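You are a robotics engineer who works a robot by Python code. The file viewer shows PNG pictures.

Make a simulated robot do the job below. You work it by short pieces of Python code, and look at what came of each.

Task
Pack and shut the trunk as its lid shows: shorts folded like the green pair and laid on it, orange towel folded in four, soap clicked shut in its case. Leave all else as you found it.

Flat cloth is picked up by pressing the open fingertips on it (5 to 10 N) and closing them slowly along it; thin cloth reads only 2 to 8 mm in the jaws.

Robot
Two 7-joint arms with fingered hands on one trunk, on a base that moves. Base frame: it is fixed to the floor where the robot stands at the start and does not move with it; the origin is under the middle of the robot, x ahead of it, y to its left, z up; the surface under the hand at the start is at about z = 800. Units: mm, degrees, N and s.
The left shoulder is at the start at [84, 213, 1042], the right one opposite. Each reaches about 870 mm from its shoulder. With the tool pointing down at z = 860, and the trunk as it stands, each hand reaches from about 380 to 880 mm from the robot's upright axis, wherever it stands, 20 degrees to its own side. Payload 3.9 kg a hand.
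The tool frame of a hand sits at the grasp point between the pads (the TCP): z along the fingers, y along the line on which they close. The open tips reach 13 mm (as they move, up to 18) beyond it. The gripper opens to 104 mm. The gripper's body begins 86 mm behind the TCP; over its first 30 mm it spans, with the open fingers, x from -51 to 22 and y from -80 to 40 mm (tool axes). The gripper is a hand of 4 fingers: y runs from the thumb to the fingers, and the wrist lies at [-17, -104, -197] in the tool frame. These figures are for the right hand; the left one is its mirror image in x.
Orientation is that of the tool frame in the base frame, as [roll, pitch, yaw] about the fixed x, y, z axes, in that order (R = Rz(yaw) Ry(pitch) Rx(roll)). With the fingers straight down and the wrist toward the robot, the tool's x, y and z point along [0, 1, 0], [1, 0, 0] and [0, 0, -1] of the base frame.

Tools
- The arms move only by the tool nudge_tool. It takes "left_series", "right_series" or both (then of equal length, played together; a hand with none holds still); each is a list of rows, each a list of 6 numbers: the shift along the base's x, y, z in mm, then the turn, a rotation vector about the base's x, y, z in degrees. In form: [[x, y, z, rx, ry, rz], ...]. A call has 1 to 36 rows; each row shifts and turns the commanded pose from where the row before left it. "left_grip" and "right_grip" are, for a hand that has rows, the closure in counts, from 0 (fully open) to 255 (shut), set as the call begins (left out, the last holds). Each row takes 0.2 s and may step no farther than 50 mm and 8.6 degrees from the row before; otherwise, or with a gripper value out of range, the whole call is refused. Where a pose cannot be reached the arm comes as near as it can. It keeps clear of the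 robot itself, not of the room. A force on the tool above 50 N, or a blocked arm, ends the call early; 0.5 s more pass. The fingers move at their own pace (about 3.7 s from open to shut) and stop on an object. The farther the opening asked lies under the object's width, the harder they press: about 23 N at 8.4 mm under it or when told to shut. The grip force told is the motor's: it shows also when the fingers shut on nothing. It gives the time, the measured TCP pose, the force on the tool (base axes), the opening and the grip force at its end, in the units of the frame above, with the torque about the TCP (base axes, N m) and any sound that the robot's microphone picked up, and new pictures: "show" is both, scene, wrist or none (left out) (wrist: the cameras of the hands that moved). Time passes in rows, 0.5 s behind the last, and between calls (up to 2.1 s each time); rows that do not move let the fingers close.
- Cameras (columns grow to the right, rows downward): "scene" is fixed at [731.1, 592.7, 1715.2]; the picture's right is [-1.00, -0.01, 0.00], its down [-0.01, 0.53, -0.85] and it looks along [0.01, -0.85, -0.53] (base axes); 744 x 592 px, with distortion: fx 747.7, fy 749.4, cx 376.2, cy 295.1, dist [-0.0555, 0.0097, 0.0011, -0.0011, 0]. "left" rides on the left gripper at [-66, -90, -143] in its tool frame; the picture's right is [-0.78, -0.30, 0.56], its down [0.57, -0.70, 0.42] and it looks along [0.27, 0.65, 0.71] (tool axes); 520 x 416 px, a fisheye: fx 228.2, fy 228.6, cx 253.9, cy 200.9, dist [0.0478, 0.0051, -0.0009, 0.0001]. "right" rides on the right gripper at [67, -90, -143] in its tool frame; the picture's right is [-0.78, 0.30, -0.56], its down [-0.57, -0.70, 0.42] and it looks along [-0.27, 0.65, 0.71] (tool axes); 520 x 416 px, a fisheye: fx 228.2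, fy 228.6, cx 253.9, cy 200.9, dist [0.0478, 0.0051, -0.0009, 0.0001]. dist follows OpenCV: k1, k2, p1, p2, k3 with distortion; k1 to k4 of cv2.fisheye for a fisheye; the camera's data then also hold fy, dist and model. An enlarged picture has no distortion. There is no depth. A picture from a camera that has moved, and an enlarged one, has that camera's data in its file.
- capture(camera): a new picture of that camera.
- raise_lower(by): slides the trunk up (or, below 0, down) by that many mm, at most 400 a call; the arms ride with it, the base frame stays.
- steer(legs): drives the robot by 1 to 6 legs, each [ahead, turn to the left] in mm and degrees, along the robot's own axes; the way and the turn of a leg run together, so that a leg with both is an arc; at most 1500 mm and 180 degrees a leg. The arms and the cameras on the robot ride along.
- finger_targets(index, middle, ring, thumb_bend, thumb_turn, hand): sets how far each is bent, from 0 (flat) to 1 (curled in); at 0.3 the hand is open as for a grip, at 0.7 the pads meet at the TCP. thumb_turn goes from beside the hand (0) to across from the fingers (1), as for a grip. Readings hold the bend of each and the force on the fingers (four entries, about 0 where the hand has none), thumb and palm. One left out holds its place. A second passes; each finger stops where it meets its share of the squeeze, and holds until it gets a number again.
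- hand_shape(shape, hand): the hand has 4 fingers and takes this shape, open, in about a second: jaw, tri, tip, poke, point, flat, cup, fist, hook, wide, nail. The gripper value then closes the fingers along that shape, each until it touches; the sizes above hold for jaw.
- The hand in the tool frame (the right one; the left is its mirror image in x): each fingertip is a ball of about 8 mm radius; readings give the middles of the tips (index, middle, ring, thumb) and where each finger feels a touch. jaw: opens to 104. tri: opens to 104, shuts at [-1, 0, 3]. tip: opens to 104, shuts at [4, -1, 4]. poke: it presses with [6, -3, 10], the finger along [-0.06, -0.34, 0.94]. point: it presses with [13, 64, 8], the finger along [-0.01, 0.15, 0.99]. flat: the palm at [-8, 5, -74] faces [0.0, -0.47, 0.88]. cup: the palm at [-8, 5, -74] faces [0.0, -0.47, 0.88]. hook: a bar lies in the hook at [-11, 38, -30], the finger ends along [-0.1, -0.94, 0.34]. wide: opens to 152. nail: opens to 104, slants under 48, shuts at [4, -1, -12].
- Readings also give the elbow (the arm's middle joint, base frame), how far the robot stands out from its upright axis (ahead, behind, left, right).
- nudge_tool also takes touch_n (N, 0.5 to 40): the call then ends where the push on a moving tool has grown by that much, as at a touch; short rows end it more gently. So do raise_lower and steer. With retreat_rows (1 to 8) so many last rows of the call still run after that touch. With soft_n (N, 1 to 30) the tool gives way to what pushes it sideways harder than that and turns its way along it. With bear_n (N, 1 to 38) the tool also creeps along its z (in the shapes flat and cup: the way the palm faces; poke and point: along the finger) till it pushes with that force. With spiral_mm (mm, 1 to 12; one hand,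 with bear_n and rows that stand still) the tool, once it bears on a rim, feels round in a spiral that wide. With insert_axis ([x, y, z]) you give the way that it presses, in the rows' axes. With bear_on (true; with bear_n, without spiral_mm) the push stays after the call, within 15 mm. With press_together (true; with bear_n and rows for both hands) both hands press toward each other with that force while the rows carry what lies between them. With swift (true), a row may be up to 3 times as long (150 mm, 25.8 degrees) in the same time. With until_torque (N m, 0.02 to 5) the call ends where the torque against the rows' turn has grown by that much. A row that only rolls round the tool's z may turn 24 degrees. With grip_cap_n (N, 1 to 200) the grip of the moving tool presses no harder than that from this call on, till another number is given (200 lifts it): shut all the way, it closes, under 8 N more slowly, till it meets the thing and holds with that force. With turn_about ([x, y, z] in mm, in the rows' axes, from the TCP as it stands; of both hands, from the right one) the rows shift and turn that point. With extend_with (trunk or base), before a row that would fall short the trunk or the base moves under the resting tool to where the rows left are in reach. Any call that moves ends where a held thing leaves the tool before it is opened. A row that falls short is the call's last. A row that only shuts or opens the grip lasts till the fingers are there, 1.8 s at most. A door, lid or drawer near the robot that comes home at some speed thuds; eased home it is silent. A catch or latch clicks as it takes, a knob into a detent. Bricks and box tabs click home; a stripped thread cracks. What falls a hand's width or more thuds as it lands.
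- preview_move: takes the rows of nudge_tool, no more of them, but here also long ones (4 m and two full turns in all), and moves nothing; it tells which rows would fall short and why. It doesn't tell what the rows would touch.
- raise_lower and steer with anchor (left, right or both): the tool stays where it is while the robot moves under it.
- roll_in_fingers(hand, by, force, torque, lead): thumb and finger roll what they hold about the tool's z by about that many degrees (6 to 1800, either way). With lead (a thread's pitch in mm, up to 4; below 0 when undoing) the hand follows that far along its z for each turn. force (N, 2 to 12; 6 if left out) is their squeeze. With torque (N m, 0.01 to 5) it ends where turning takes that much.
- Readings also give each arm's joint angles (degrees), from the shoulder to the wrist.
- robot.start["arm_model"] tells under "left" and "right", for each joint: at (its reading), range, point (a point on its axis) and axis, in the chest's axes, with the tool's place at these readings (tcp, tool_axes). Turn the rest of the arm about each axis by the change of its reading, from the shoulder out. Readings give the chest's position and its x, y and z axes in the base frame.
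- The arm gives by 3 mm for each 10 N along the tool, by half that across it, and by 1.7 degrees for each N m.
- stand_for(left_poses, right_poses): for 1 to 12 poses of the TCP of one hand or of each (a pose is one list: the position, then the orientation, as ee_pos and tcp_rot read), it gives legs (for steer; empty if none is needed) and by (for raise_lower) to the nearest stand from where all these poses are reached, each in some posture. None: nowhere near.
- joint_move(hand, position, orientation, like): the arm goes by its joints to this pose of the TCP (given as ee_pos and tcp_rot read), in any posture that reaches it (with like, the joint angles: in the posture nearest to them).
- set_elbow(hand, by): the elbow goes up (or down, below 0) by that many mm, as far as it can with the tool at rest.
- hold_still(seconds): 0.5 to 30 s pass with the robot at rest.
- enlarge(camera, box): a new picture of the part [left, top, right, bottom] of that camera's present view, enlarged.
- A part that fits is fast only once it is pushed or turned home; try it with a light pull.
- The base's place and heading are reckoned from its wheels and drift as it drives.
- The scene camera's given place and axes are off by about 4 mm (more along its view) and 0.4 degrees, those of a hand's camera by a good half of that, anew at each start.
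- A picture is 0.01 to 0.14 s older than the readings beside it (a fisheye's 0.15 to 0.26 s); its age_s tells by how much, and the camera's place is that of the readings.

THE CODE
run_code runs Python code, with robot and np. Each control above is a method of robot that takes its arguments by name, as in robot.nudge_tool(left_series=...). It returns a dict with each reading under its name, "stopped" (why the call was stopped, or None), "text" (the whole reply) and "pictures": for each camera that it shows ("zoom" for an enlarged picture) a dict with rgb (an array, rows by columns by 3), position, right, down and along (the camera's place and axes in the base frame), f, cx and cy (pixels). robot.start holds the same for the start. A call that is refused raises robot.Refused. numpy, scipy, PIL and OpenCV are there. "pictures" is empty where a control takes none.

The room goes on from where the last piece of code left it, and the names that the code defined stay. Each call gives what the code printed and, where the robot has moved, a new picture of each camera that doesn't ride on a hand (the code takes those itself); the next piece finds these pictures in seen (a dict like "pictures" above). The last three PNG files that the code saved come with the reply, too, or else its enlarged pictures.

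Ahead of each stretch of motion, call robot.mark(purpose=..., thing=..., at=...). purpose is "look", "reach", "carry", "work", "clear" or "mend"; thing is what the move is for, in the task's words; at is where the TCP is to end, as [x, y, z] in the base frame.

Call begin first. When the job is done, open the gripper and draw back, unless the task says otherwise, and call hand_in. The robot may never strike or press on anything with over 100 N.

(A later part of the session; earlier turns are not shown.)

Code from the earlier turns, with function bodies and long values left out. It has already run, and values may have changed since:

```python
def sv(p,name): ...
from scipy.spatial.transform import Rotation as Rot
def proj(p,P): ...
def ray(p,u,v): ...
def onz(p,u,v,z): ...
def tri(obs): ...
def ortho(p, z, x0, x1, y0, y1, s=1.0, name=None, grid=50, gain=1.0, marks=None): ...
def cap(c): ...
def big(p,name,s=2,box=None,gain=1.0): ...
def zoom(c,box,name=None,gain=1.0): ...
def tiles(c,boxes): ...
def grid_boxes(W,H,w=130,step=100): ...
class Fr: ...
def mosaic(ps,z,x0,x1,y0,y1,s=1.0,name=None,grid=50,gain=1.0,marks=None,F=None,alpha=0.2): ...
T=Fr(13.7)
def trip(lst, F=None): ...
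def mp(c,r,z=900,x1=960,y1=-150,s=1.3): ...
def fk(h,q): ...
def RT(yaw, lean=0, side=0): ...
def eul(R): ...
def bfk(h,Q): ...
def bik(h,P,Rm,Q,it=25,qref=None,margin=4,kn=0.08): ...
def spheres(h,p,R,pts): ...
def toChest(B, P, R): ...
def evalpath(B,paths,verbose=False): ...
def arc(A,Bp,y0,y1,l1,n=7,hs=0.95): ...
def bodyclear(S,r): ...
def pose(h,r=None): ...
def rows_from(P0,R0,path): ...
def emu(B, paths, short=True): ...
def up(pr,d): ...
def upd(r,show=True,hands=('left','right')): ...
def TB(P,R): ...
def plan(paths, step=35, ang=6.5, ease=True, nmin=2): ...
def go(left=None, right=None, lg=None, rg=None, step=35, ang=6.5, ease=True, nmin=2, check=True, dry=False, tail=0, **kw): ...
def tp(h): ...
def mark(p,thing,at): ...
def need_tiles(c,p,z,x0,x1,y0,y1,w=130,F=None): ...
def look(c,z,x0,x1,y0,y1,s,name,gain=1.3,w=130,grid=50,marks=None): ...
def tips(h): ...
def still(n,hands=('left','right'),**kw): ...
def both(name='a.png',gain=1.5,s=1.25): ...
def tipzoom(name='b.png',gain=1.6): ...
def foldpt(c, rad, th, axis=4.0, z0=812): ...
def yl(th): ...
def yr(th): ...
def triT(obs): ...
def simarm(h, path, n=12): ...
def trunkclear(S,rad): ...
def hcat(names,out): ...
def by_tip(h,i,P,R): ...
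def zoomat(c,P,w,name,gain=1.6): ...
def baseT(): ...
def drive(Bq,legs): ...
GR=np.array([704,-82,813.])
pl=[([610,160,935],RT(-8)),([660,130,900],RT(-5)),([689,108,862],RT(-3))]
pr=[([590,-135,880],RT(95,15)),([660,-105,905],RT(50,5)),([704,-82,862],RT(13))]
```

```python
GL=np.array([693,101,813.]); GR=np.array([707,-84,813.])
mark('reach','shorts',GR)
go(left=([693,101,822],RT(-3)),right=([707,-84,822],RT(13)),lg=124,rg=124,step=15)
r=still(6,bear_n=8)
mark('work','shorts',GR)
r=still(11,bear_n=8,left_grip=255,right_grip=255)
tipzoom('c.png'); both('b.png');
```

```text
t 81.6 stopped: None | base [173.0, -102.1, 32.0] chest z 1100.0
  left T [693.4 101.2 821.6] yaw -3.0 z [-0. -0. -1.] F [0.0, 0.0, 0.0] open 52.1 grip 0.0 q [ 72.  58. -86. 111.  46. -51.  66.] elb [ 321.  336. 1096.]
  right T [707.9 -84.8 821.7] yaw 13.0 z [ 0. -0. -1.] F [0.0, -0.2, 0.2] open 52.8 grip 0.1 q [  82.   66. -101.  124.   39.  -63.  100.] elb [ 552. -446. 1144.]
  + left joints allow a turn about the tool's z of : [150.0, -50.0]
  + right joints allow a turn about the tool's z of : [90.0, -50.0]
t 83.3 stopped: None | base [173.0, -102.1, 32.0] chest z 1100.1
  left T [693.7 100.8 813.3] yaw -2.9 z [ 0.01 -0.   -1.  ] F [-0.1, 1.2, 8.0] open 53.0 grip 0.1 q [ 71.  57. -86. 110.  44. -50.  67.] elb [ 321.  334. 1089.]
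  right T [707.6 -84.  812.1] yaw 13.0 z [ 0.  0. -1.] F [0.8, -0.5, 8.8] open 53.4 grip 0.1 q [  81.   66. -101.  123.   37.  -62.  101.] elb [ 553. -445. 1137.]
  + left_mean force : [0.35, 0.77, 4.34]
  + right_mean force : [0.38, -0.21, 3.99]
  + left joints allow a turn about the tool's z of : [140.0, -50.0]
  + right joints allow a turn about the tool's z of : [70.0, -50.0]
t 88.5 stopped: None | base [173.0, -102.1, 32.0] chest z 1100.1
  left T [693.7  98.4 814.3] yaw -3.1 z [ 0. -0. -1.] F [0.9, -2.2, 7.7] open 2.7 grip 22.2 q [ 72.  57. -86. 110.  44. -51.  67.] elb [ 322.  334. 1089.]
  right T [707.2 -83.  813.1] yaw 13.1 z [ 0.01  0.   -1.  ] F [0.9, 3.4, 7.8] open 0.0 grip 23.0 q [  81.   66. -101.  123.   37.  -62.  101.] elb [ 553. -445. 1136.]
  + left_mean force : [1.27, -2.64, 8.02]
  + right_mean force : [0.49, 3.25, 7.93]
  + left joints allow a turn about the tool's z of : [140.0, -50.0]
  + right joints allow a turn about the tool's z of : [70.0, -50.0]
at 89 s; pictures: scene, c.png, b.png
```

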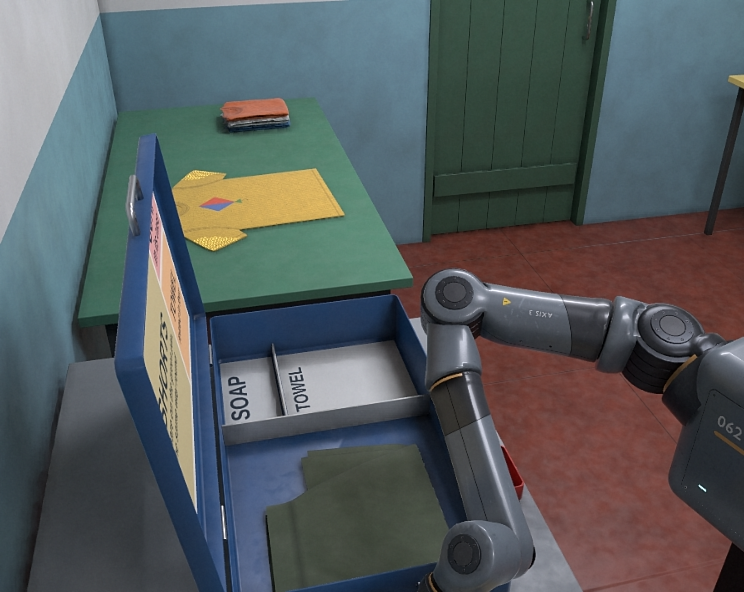

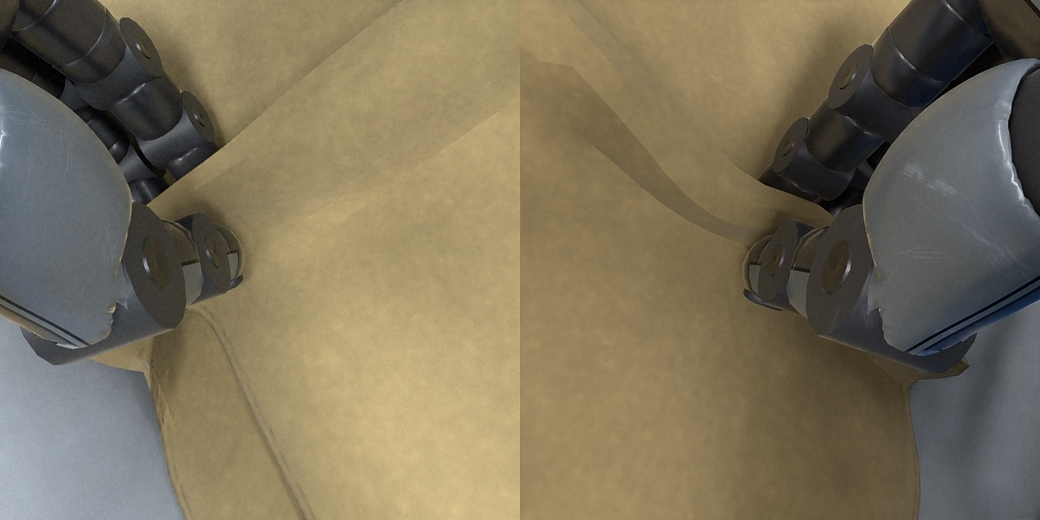

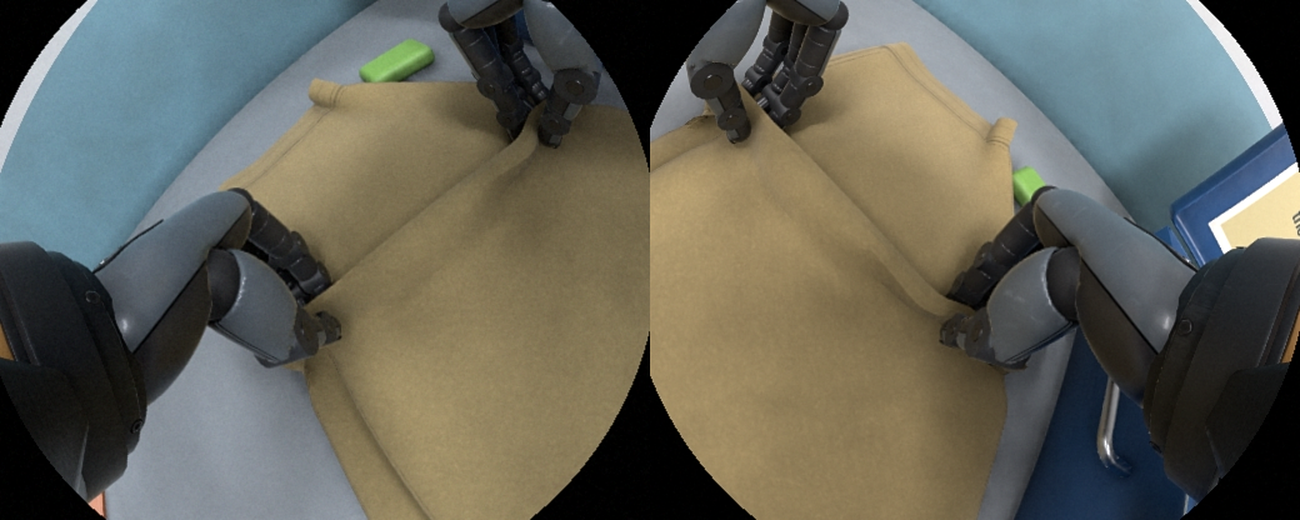

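```python
mark('carry','shorts',[707,-84,945])
go(left=([693,99,945],RT(-3)),right=([707,-84,945],RT(13)),step=18,tail=2)
both('b.png'); 
zoomat('left',[690,-110,880],150,'t1.png'); zoomat('right',[680,130,880],150,'t2.png'); hcat(['t1.png','t2.png'],'c.png')
```

```text
t 91.4 stopped: None | base [173.0, -102.1, 32.0] chest z 1099.1
  left T [692.8  99.5 938.2] yaw -3.1 z [ 0.  0. -1.] F [1.5, -4.4, -0.8] open 0.0 grip 23.1 q [ 83.  63. -79. 116.  62. -59.  60.] elb [ 312.  339. 1151.]
  right T [706.6 -83.8 939. ] yaw 13.0 z [-0.01  0.   -1.  ] F [-1.2, 4.3, -0.7] open 0.0 grip 22.8 q [ 93.  74. -92. 129.  58. -69.  90.] elb [ 533. -462. 1195.]
  + left_mean force : [1.39, -4.1, -0.9]
  + right_mean force : [-1.24, 4.38, -0.73]
  + left joints allow a turn about the tool's z of : [140.0, -50.0]
  + right joints allow a turn about the tool's z of : [70.0, -230.0]
at 91 s; pictures: scene, b.png, c.png
```

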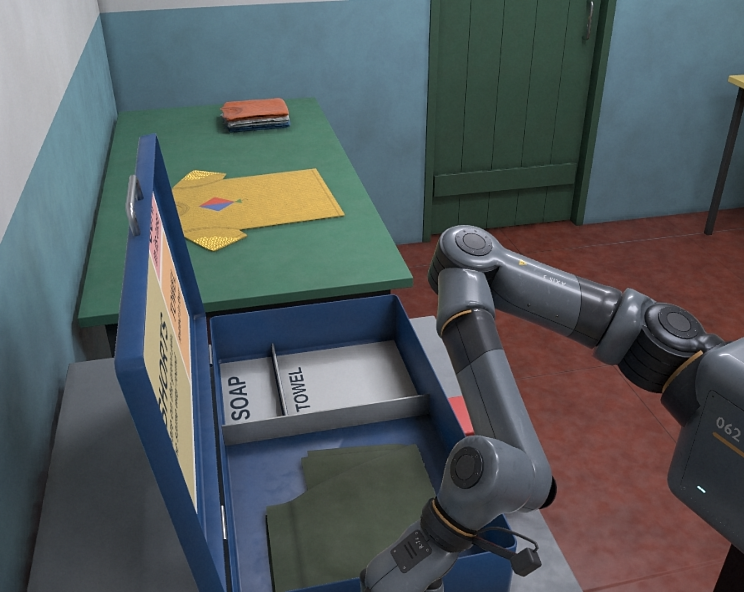

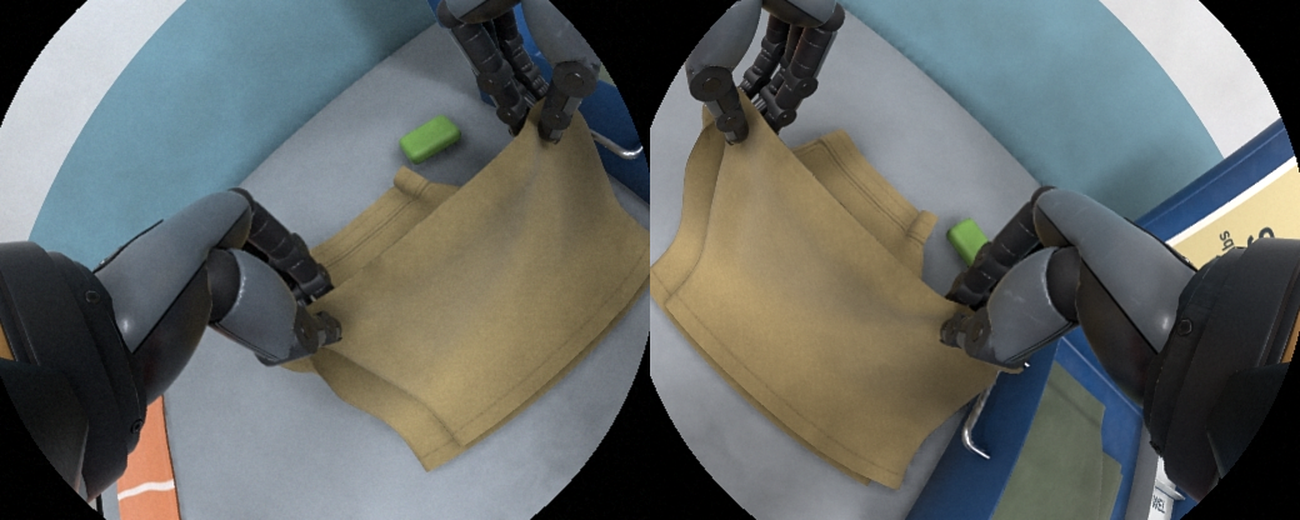

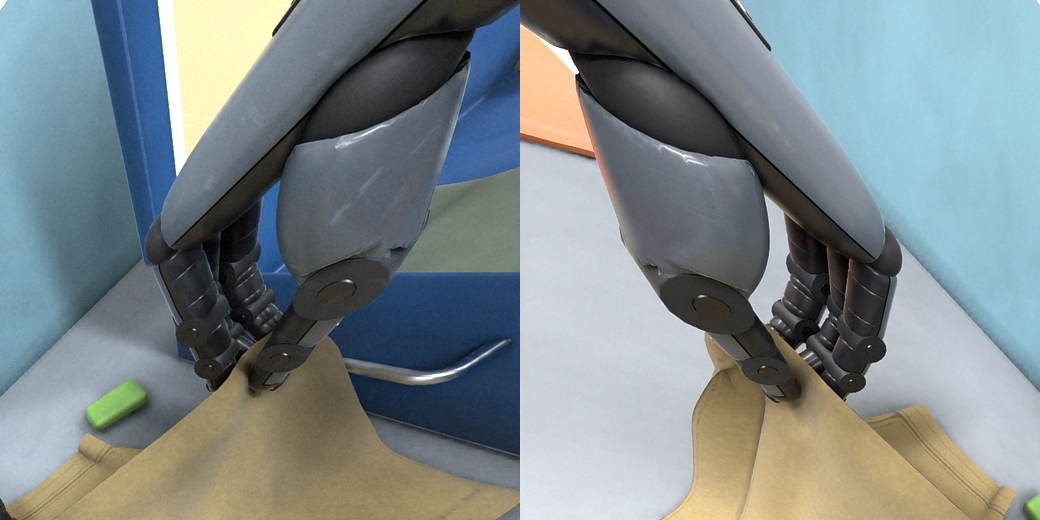

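```python
def laypath(uS,uE,zS,zE,vl,vr,yl_=-7,yr_=9):
    L=[];R_=[]
    for (u,z) in ((760,1185),(uS,zS+25),(uS,zS),((uS+uE)/2,(zS+zE)/2),(uE,zE)):
        L.append(([u,vl,z],RT(yl_))); R_.append(([u+3,vr,z],RT(yr_)))
    return {'left':L,'right':R_}
lp=laypath(865,603,1065,830,-298,-478)
for legs in ([[60,-40]],[[60,-48]],[[0,-30],[70,-15]],[[0,-55],[110,15]],[[0,-65],[150,25]],[[0,-70],[190,40]]):
    Bq=drive(baseT(),legs); print(legs,Bq.round()); print(emu(Bq,lp))
    E,C,CB=evalpath(Bq[None],lp); print(E.round(),C.round(),CB.round())
```

```text
[[60, -40]] [ 203. -142.  -22. 1099.]
every row is in reach
[0.] [16.] [121.]
[[60, -48]] [ 202. -146.  -30. 1099.]
every row is in reach
[0.] [16.] [117.]
[[0, -30], [70, -15]] [ 210. -163.  -27. 1099.]
every row is in reach
[3.] [14.] [109.]
[[0, -55], [110, 15]] [ 240. -194.  -22. 1099.]
every row is in reach
[24.] [5.] [90.]
[[0, -65], [150, 25]] [ 267. -224.  -22. 1099.]
left hand would fall short: row 5 (row 5: joint 4, 6 at its end (1 is at the shoulder); short by 153.0 mm and 0.0 degrees; another posture of the arm reaches the last pose; with extend_with the robot looks for a place from which the rows are in reach)
[18.] [8.] [-39.]
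[[0, -70], [190, 40]] [ 302. -238.  -12. 1099.]
left hand would fall short: row 5 (row 5: joint 4, 6 at its end (1 is at the shoulder); short by 144.0 mm and 0.0 degrees; another posture of the arm reaches the last pose; with extend_with the robot looks for a place from which the rows are in reach)
right hand would fall short: row 5 (row 5: the arm would meet the robot's body; short by 100.0 mm and 0.0 degrees; another posture of the arm reaches the last pose; with extend_with the robot looks for a place from which the rows are in reach)
[694.] [9.] [-48.]
at 91 s; pictures: scene
```

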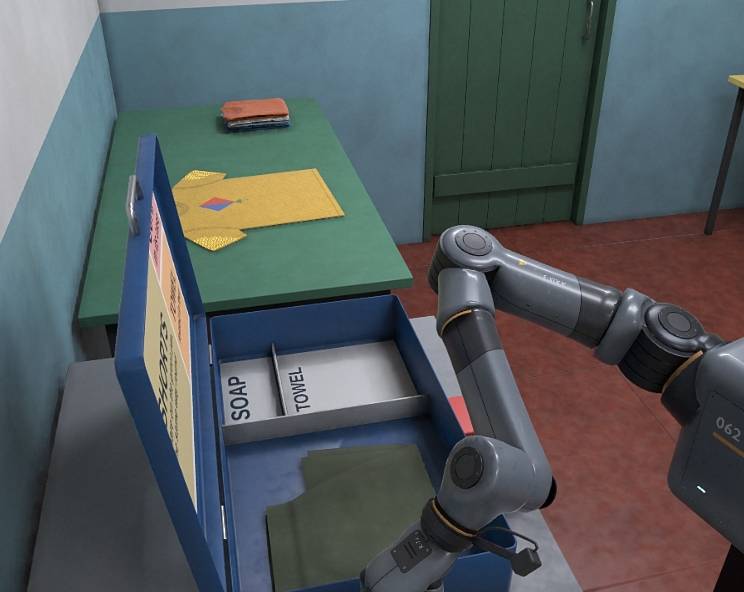

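```python
def pair(M,a,sep,dy=8,lean=0):
    n=np.array([-np.sin(np.radians(a)),np.cos(np.radians(a)),0]); M=np.asarray(M,float)
    return (M+n*sep/2,RT(a-dy,lean)),(M-n*sep/2,RT(a+dy,lean))
def gopair(wps,sep,dy=8,**kw):
    L=[];R_=[]
    for w in wps:
        l,r=pair(w[0],w[1],sep,dy,w[2] if len(w)>2 else 0); L.append(l);R_.append(r)
    return go(left=L,right=R_,**kw)
def before(Bnow,Bthen,M,a):
    d=Bnow[2]-Bthen[2]; Rz=Rot.from_euler('z',d,degrees=True).as_matrix()
    return Rz@(np.asarray(M,float)-[Bthen[0],Bthen[1],0])+[Bnow[0],Bnow[1],0],a+d
legs=[[55,-42]]; Bq=drive(baseT(),legs)
M1,a1=before(baseT(),Bq,[735,-388,1192],1); print(M1,a1)
M0=np.array([700,25,1075.])
wps=[([700,20,1000],4.5),(M0,5)]+[(M0+(M1-M0)*np.array([s,s,min(1,s*1.3)]),5+(a1-5)*s) for s in (0.25,0.5,0.75,1)]
mark('carry','shorts',[735,-478,1192])
gopair(wps,179,step=28,ang=5)
upd(robot.steer(legs=legs))
upd(robot.hold_still(seconds=0.6),show=False)
both('b.png');
```

```text
[ 707.38928421   37.1209018  1192.        ] 43.0
t 94.8 stopped: None | base [173.0, -102.1, 32.0] chest z 1099.4
  left T [ 646.9  105.  1192.2] yaw 35.1 z [-0.01 -0.   -1.  ] F [1.1, -0.4, -1.3] open 0.0 grip 22.7 q [ 113.   60.  -70.  106.   86. -100.   85.] elb [ 313.  289. 1273.]
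  right T [ 769.4  -29.9 1191.8] yaw 50.9 z [-0.   -0.01 -1.  ] F [-1.0, 0.7, -1.1] open 0.0 grip 22.8 q [108.  61. -70.  87. 102. -74.  21.] elb [ 539. -394. 1255.]
  + left joints allow a turn about the tool's z of : [140.0, -60.0]
  + right joints allow a turn about the tool's z of : [40.0, -70.0]
t 97.5 stopped: None | base [221.1, -92.6, -10.5] chest z 1099.4
  left T [ 733.  -302.4 1192.6] yaw -7.1 z [-0.  0. -1.] F [0.3, -1.4, -1.7] open 0.0 grip 22.8 q [ 113.   61.  -70.  106.   86. -100.   85.] elb [ 610.   60. 1272.]
  right T [ 733.3 -484.7 1191.7] yaw 8.6 z [-0.01 -0.   -1.  ] F [-0.3, 1.0, -1.1] open 0.0 grip 23.2 q [108.  61. -70.  87. 102. -74.  21.] elb [ 317. -599. 1255.]
at 98 s; pictures: scene, b.png
```

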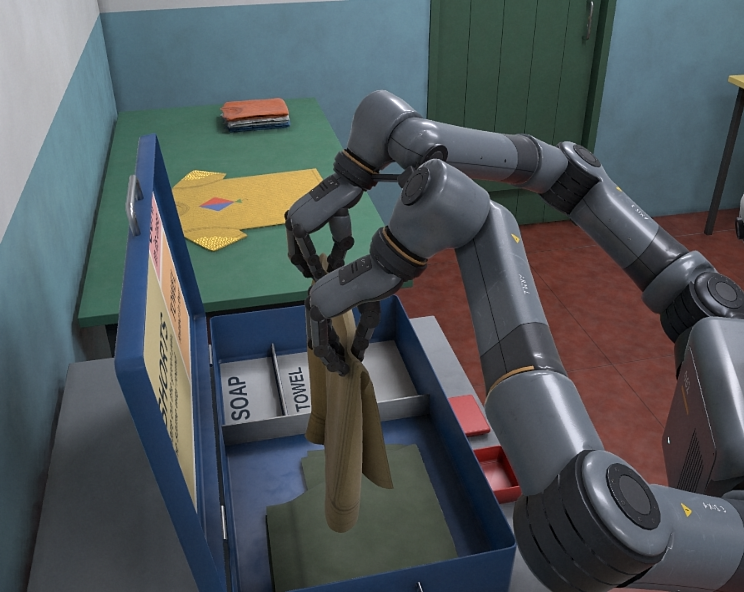

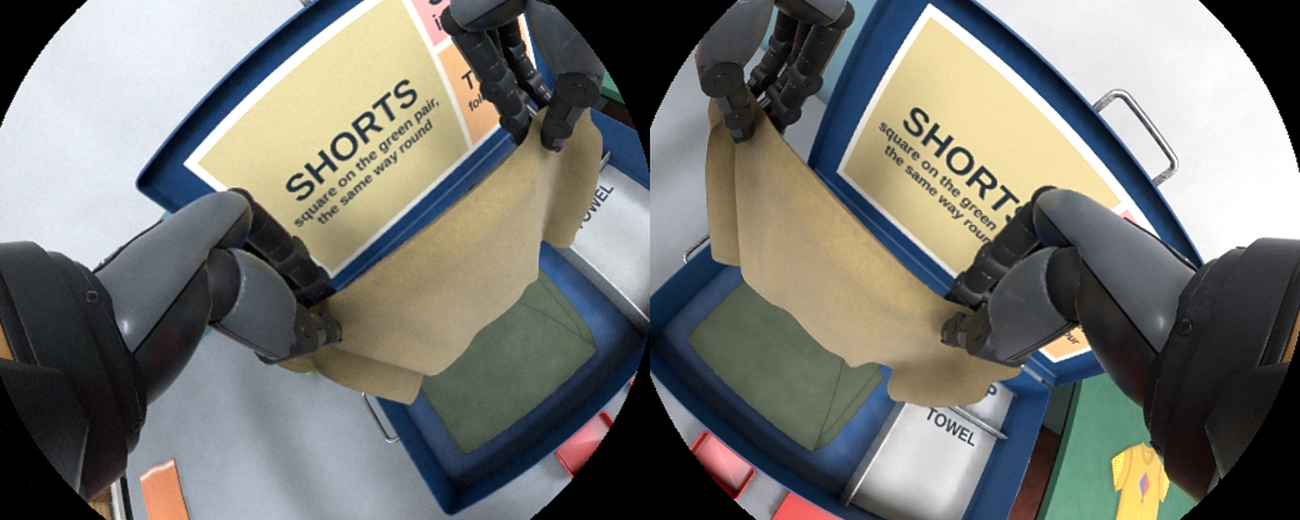

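```python
PL=look('left',810,400,900,-680,-170,1.25,'t1.png',gain=1.7,w=110)
PR=look('right',810,400,900,-680,-170,1.25,'t2.png',gain=1.7,w=110)
hcat(['t1.png','t2.png'],'a.png')
mosaic(PL,905,400,900,-680,-170,1.25,'t1.png',gain=1.7,F=T); mosaic(PR,905,400,900,-680,-170,1.25,'t2.png',gain=1.7,F=T)
hcat(['t1.png','t2.png'],'b.png')
zs=zoom('scene',[260,240,450,560],'c.png',1.5)
```

```text
at 101 s; pictures: a.png, b.png, c.png
```

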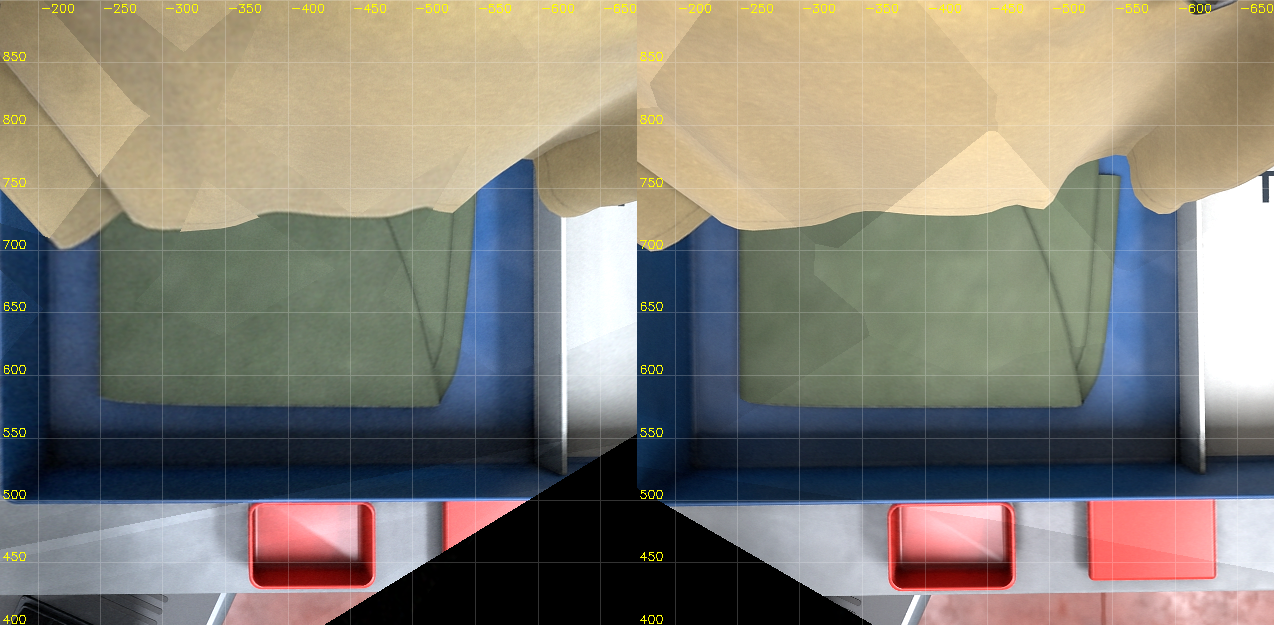

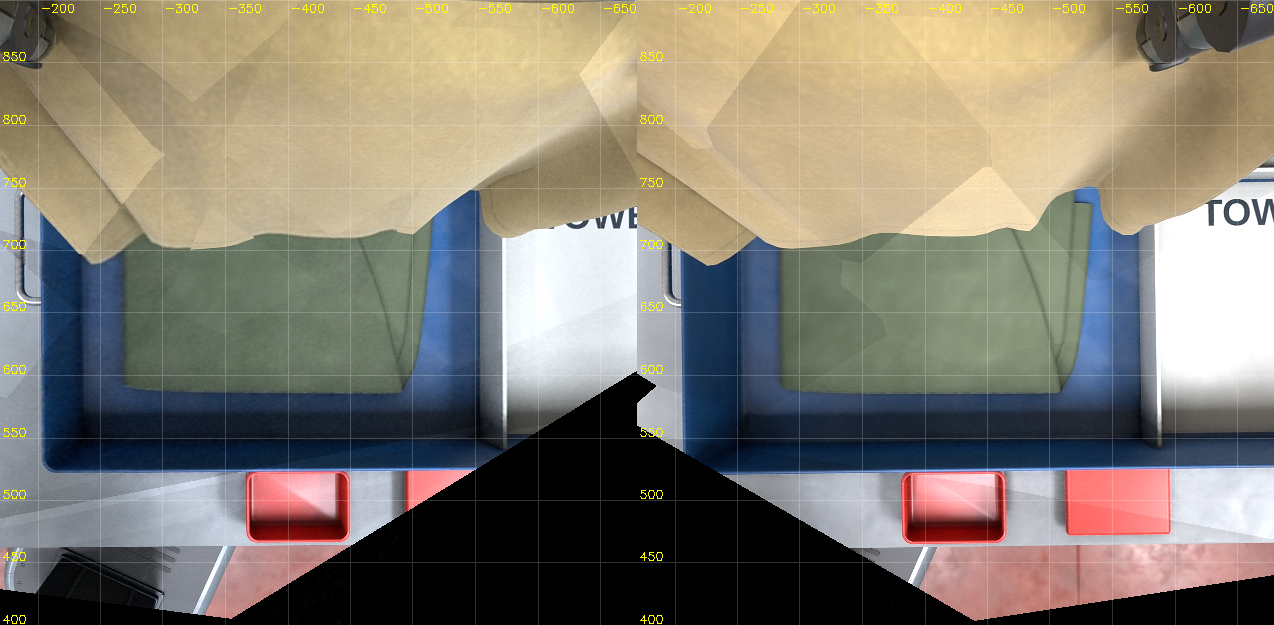

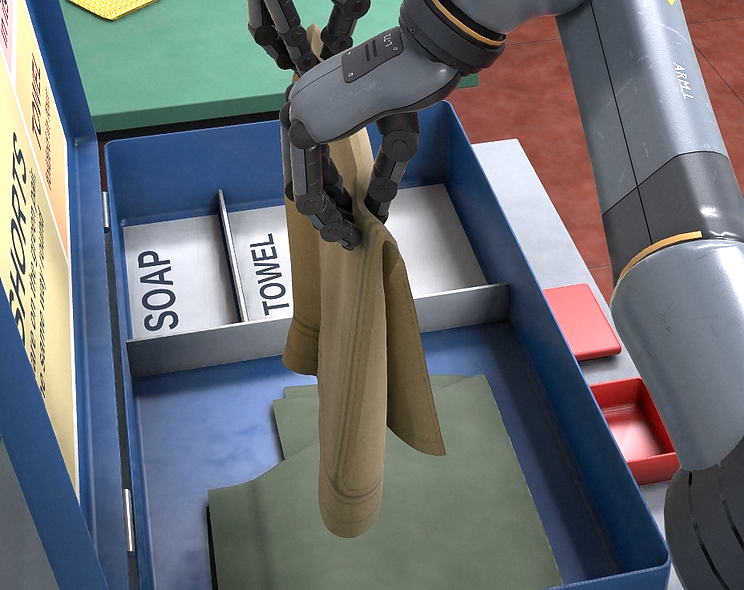

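```python
mark('carry','shorts',[603,-474,830])
gopair([([800,-386,1150],0.5),([852,-384,1078],0.3)],180,step=25)
gopair([([842,-384,1055],0.3),([765,-384,990],0.3),([725,-384,952],0.3)],180,step=16,tail=1)
zs=zoom('scene',[220,340,520,592],'c.png',1.5); both('b.png');
```

```text
t 102.9 stopped: None | base [221.1, -92.6, -10.6] chest z 1100.1
  left T [ 852.  -294.1 1077.7] yaw -7.7 z [ 0. -0. -1.] F [0.0, -0.4, -1.8] open 0.0 grip 23.3 q [ 99.  60. -78.  99.  73. -83.  77.] elb [ 636.   66. 1215.]
  right T [ 852.2 -473.7 1078.5] yaw 8.2 z [ 0. -0. -1.] F [-0.1, 0.3, -0.9] open 0.0 grip 23.2 q [101.  40. -76.  64.  94. -63.  15.] elb [ 408. -545. 1206.]
  + left joints allow a turn about the tool's z of : [120.0, -50.0]
  + right joints allow a turn about the tool's z of : [30.0, -30.0]
t 106.7 stopped: None | base [221.1, -92.6, -10.6] chest z 1098.4
  left T [ 723.8 -293.9  952.7] yaw -7.7 z [-0.01 -0.   -1.  ] F [0.6, -0.5, -0.8] open 0.0 grip 23.0 q [ 91.  63. -84. 127.  61. -85. 104.] elb [ 640.   87. 1182.]
  right T [ 726.1 -473.4  951.8] yaw 8.3 z [-0.  0. -1.] F [0.1, 0.1, -0.4] open 0.0 grip 23.0 q [ 89.  66. -83. 110.  78. -49.  38.] elb [ 299. -638. 1176.]
  + left joints allow a turn about the tool's z of : [250.0, -120.0]
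  + right joints allow a turn about the tool's z of : [40.0, -120.0]
at 107 s; pictures: scene, c.png, b.png
```

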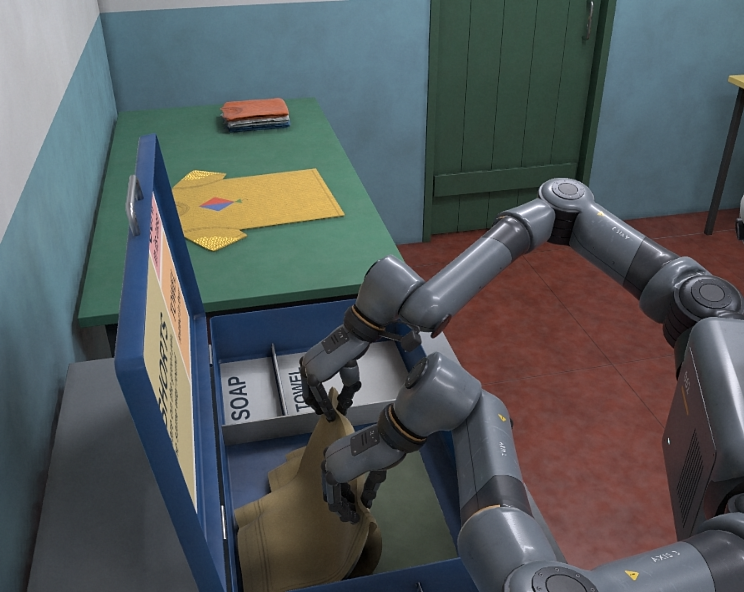

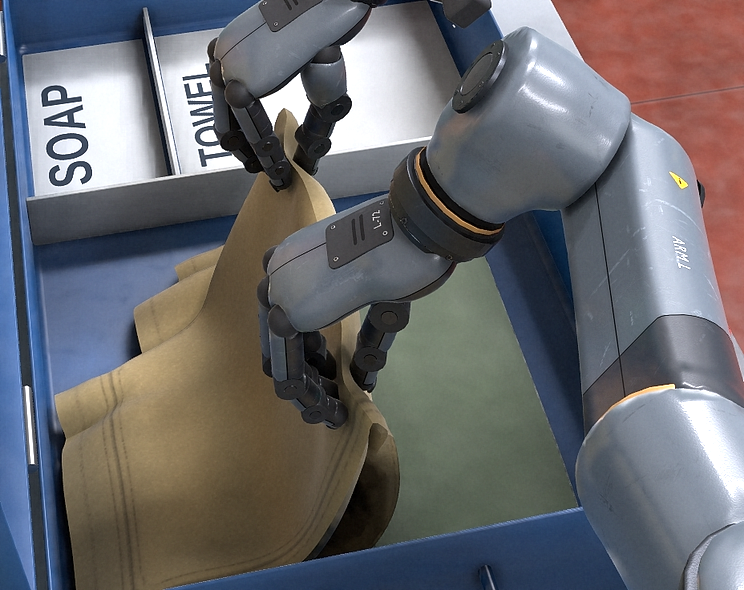

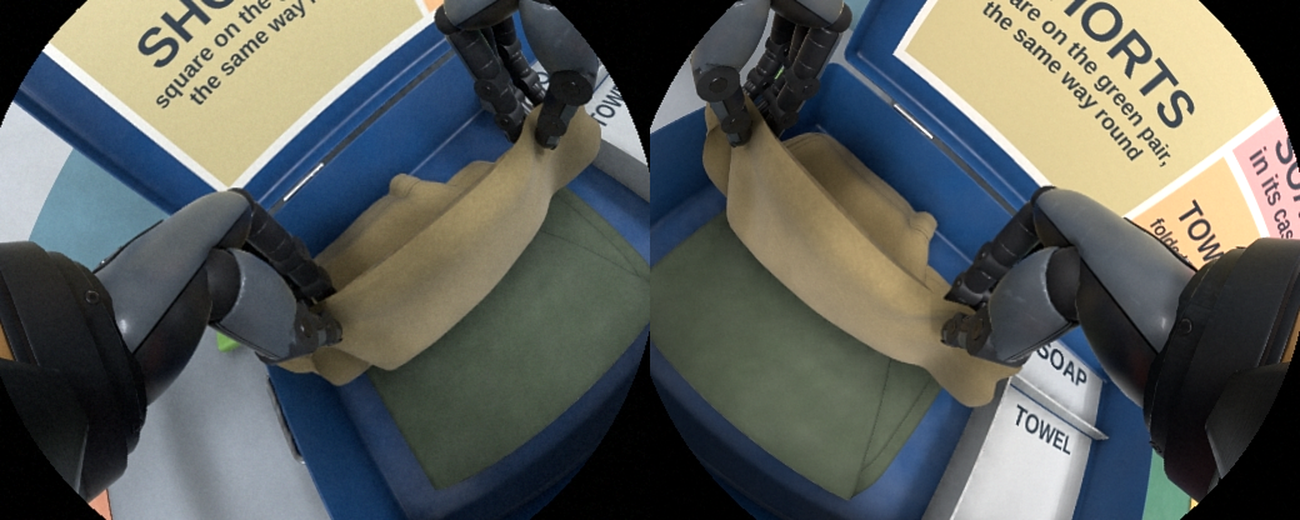

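```python
gopair([([660,-384,895],0.3,2),([606,-384,846],0.3,4)],180,step=15,tail=2)
zs=zoom('scene',[220,340,520,592],'c.png',1.5); both('b.png');
PL=look('left',815,500,920,-640,-190,1.4,'t1.png',gain=1.7)
PR=look('right',815,500,920,-640,-190,1.4,'t2.png',gain=1.7)
hcat(['t1.png','t2.png'],'a.png')
```

```text
t 109.8 stopped: None | base [221.1, -92.6, -10.5] chest z 1100.1
  left T [ 606.1 -293.6  846.9] yaw -7.4 z [-0.06  0.01 -1.  ] F [1.9, -0.2, 0.9] open 0.0 grip 22.7 q [ 84.  53. -93. 138.  49. -91. 124.] elb [ 654.   48. 1131.]
  right T [ 606.9 -474.1  847.2] yaw 8.3 z [-0.07 -0.01 -1.  ] F [1.5, 1.0, 0.7] open 0.0 grip 23.2 q [ 76.  80. -90. 131.  57. -44.  50.] elb [ 222. -664. 1152.]
  + left_mean force : [1.6, -0.06, 0.82]
  + right_mean force : [1.48, 0.92, 0.4]
  + left joints allow a turn about the tool's z of : [80.0, -50.0]
  + right joints allow a turn about the tool's z of : [50.0, -210.0]
at 110 s; pictures: scene, c.png, b.png, a.png
```

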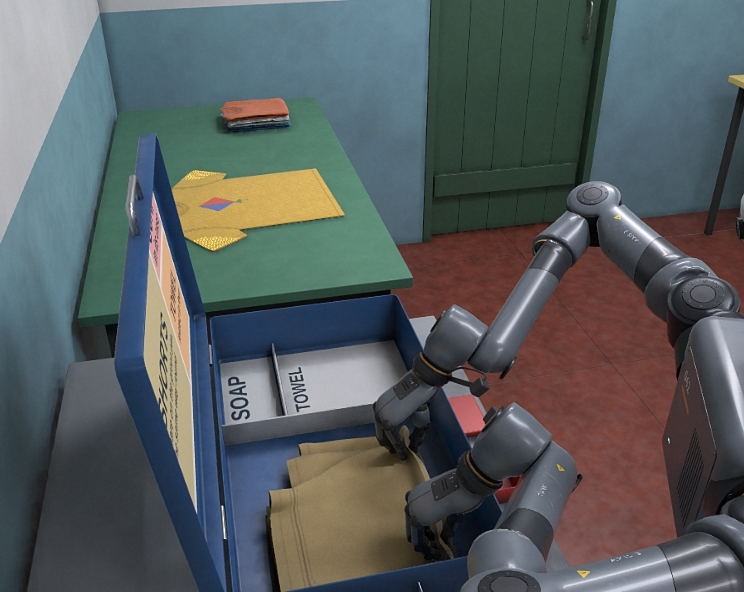

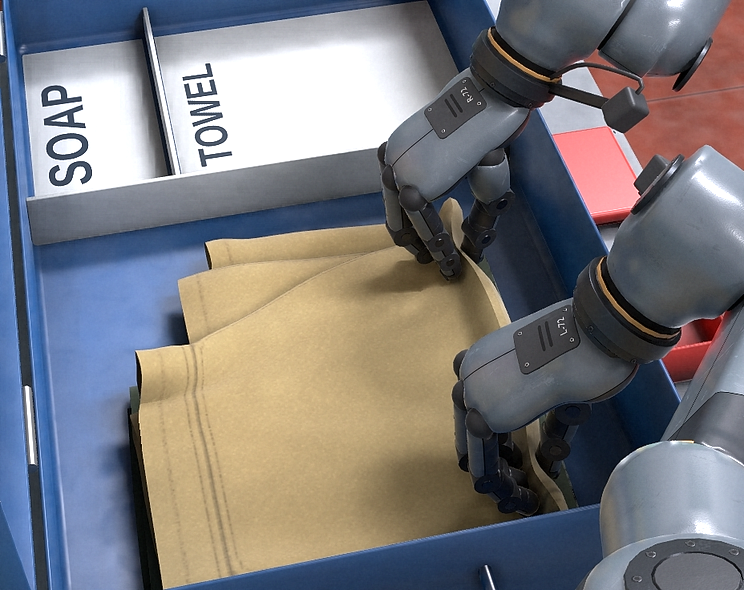

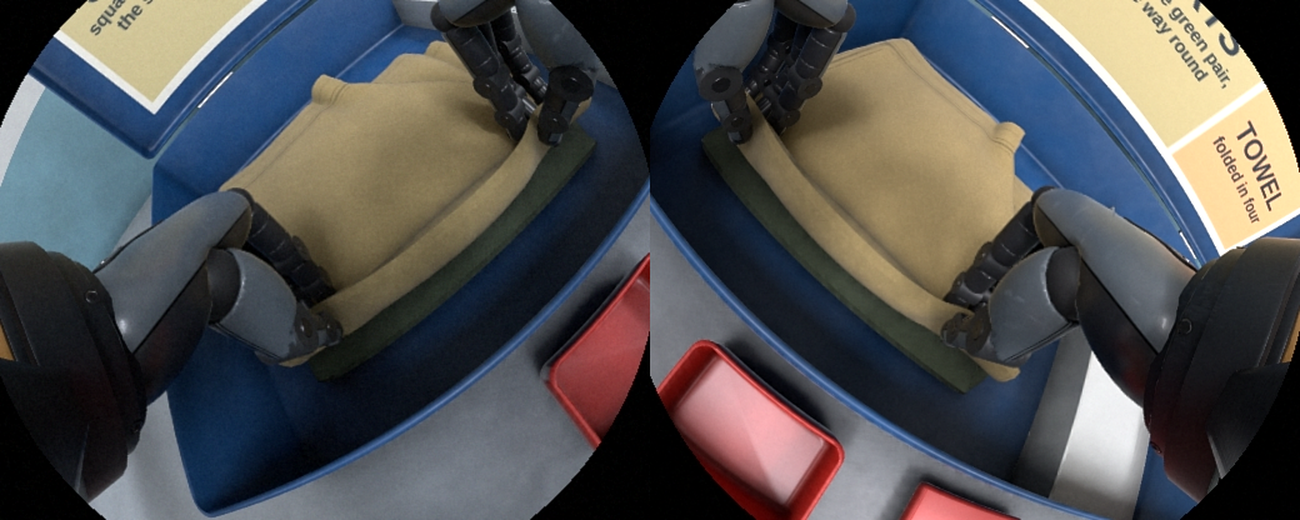

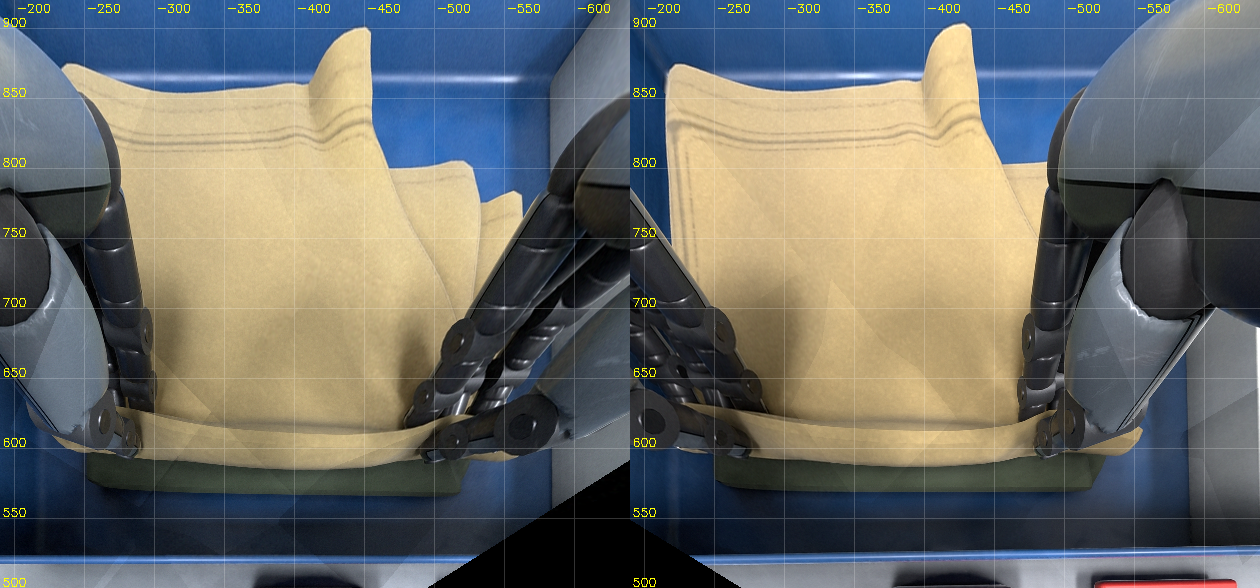

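```python
mark('clear','shorts',[596,-474,870])
gopair([([605,-384,841],0.3,3)],180,lg=178,rg=178,nmin=6,ease=False)
tipzoom('a.png',2.2)
zs=zoom('scene',[260,380,520,592],'c.png',1.5)
print(tips('left').round(),tips('right').round())
```

```text
t 111.3 stopped: None | base [221.1, -92.6, -10.6] chest z 1100.1
  left T [ 603.9 -294.4  841. ] yaw -8.0 z [-0.05  0.01 -1.  ] F [-0.4, 0.4, 2.2] open 32.1 grip 0.1 q [ 83.  52. -94. 138.  47. -91. 125.] elb [ 654.   45. 1127.]
  right T [ 604.4 -473.5  840.8] yaw 8.3 z [-0.05 -0.01 -1.  ] F [0.2, -0.2, 0.8] open 32.7 grip 0.1 q [ 75.  80. -91. 132.  53. -43.  52.] elb [ 220. -665. 1147.]
  + left joints allow a turn about the tool's z of : [80.0, -50.0]
  + right joints allow a turn about the tool's z of : [50.0, -210.0]
[[ 627. -306.  835.]
 [ 628. -287.  836.]
 [ 632. -266.  838.]
 [ 580. -291.  839.]] [[ 625. -462.  835.]
 [ 629. -481.  837.]
 [ 632. -502.  839.]
 [ 580. -477.  839.]]
at 111 s; pictures: scene, a.png, c.png
```

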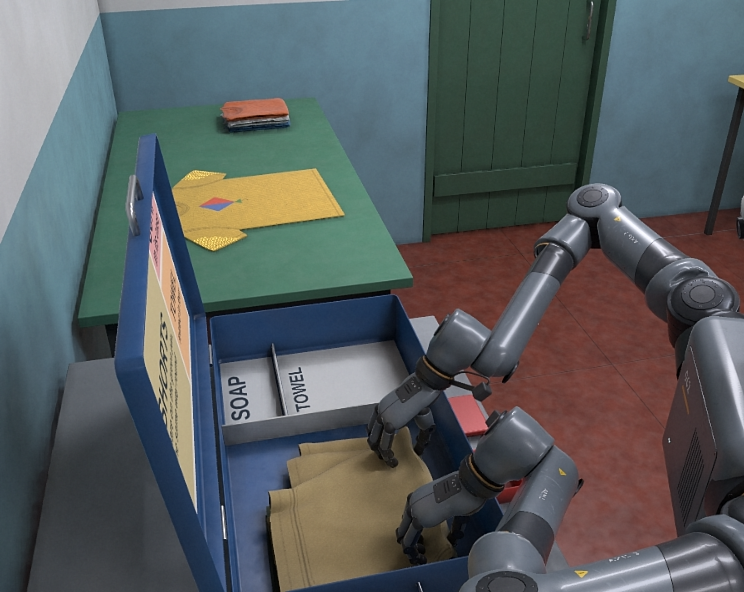

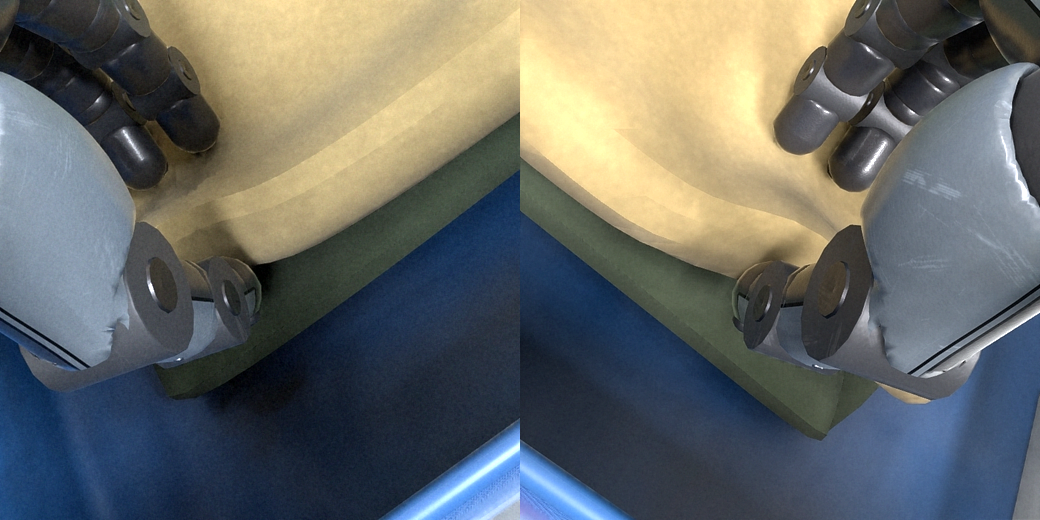

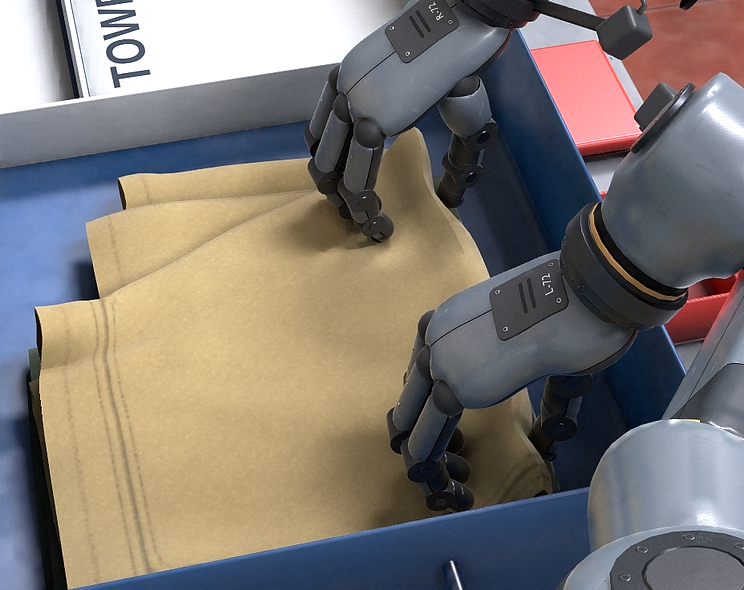

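```python
def rob(P,yaw,lean=0,Bq=None):
    Bq=baseT() if Bq is None else Bq
    Rz=Rot.from_euler('z',Bq[2],degrees=True).as_matrix()
    return (Rz@np.array([P[0],P[1],0.])+[Bq[0],Bq[1],P[2]],RT(yaw+Bq[2],lean))
l,r=pair([603,-384,900],0.3,184,8,3)
mark('clear','shorts',rob([520,-250,1030],22)[0])
go(left=[l,rob([490,60,1030],16)],right=[r,rob([520,-250,1030],26)],lg=135,rg=135,step=30,tail=2)
zs=zoom('scene',[220,380,520,592],'c.png',1.5)
PL=look('left',825,500,920,-640,-190,1.4,'t1.png',gain=1.7)
PR=look('right',825,500,920,-640,-190,1.4,'t2.png',gain=1.7)
hcat(['t1.png','t2.png'],'a.png'); both('b.png');
```

```text
t 113.8 stopped: None | base [221.1, -92.6, -10.6] chest z 1099.0
  left T [ 664.  -289.5 1029.4] yaw -8.3 z [-0.   -0.01 -1.  ] F [-0.1, 0.1, -0.2] open 49.2 grip 0.1 q [ 97.  65. -74. 134.  73. -95. 106.] elb [ 630.   89. 1212.]
  right T [ 564.4 -584.6 1029.9] yaw 2.0 z [ 0.  0. -1.] F [0.1, 0.0, -0.1] open 49.0 grip 0.1 q [ 89. 105. -76. 131.  98. -54.  23.] elb [ 109. -642. 1210.]
  + left_mean force : [0.23, 0.04, -0.06]
  + right_mean force : [-0.01, -0.09, 0.08]
  + left joints allow a turn about the tool's z of : [260.0, -110.0]
  + right joints allow a turn about the tool's z of : [170.0, -190.0]
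at 114 s; pictures: scene, c.png, a.png, b.png
```

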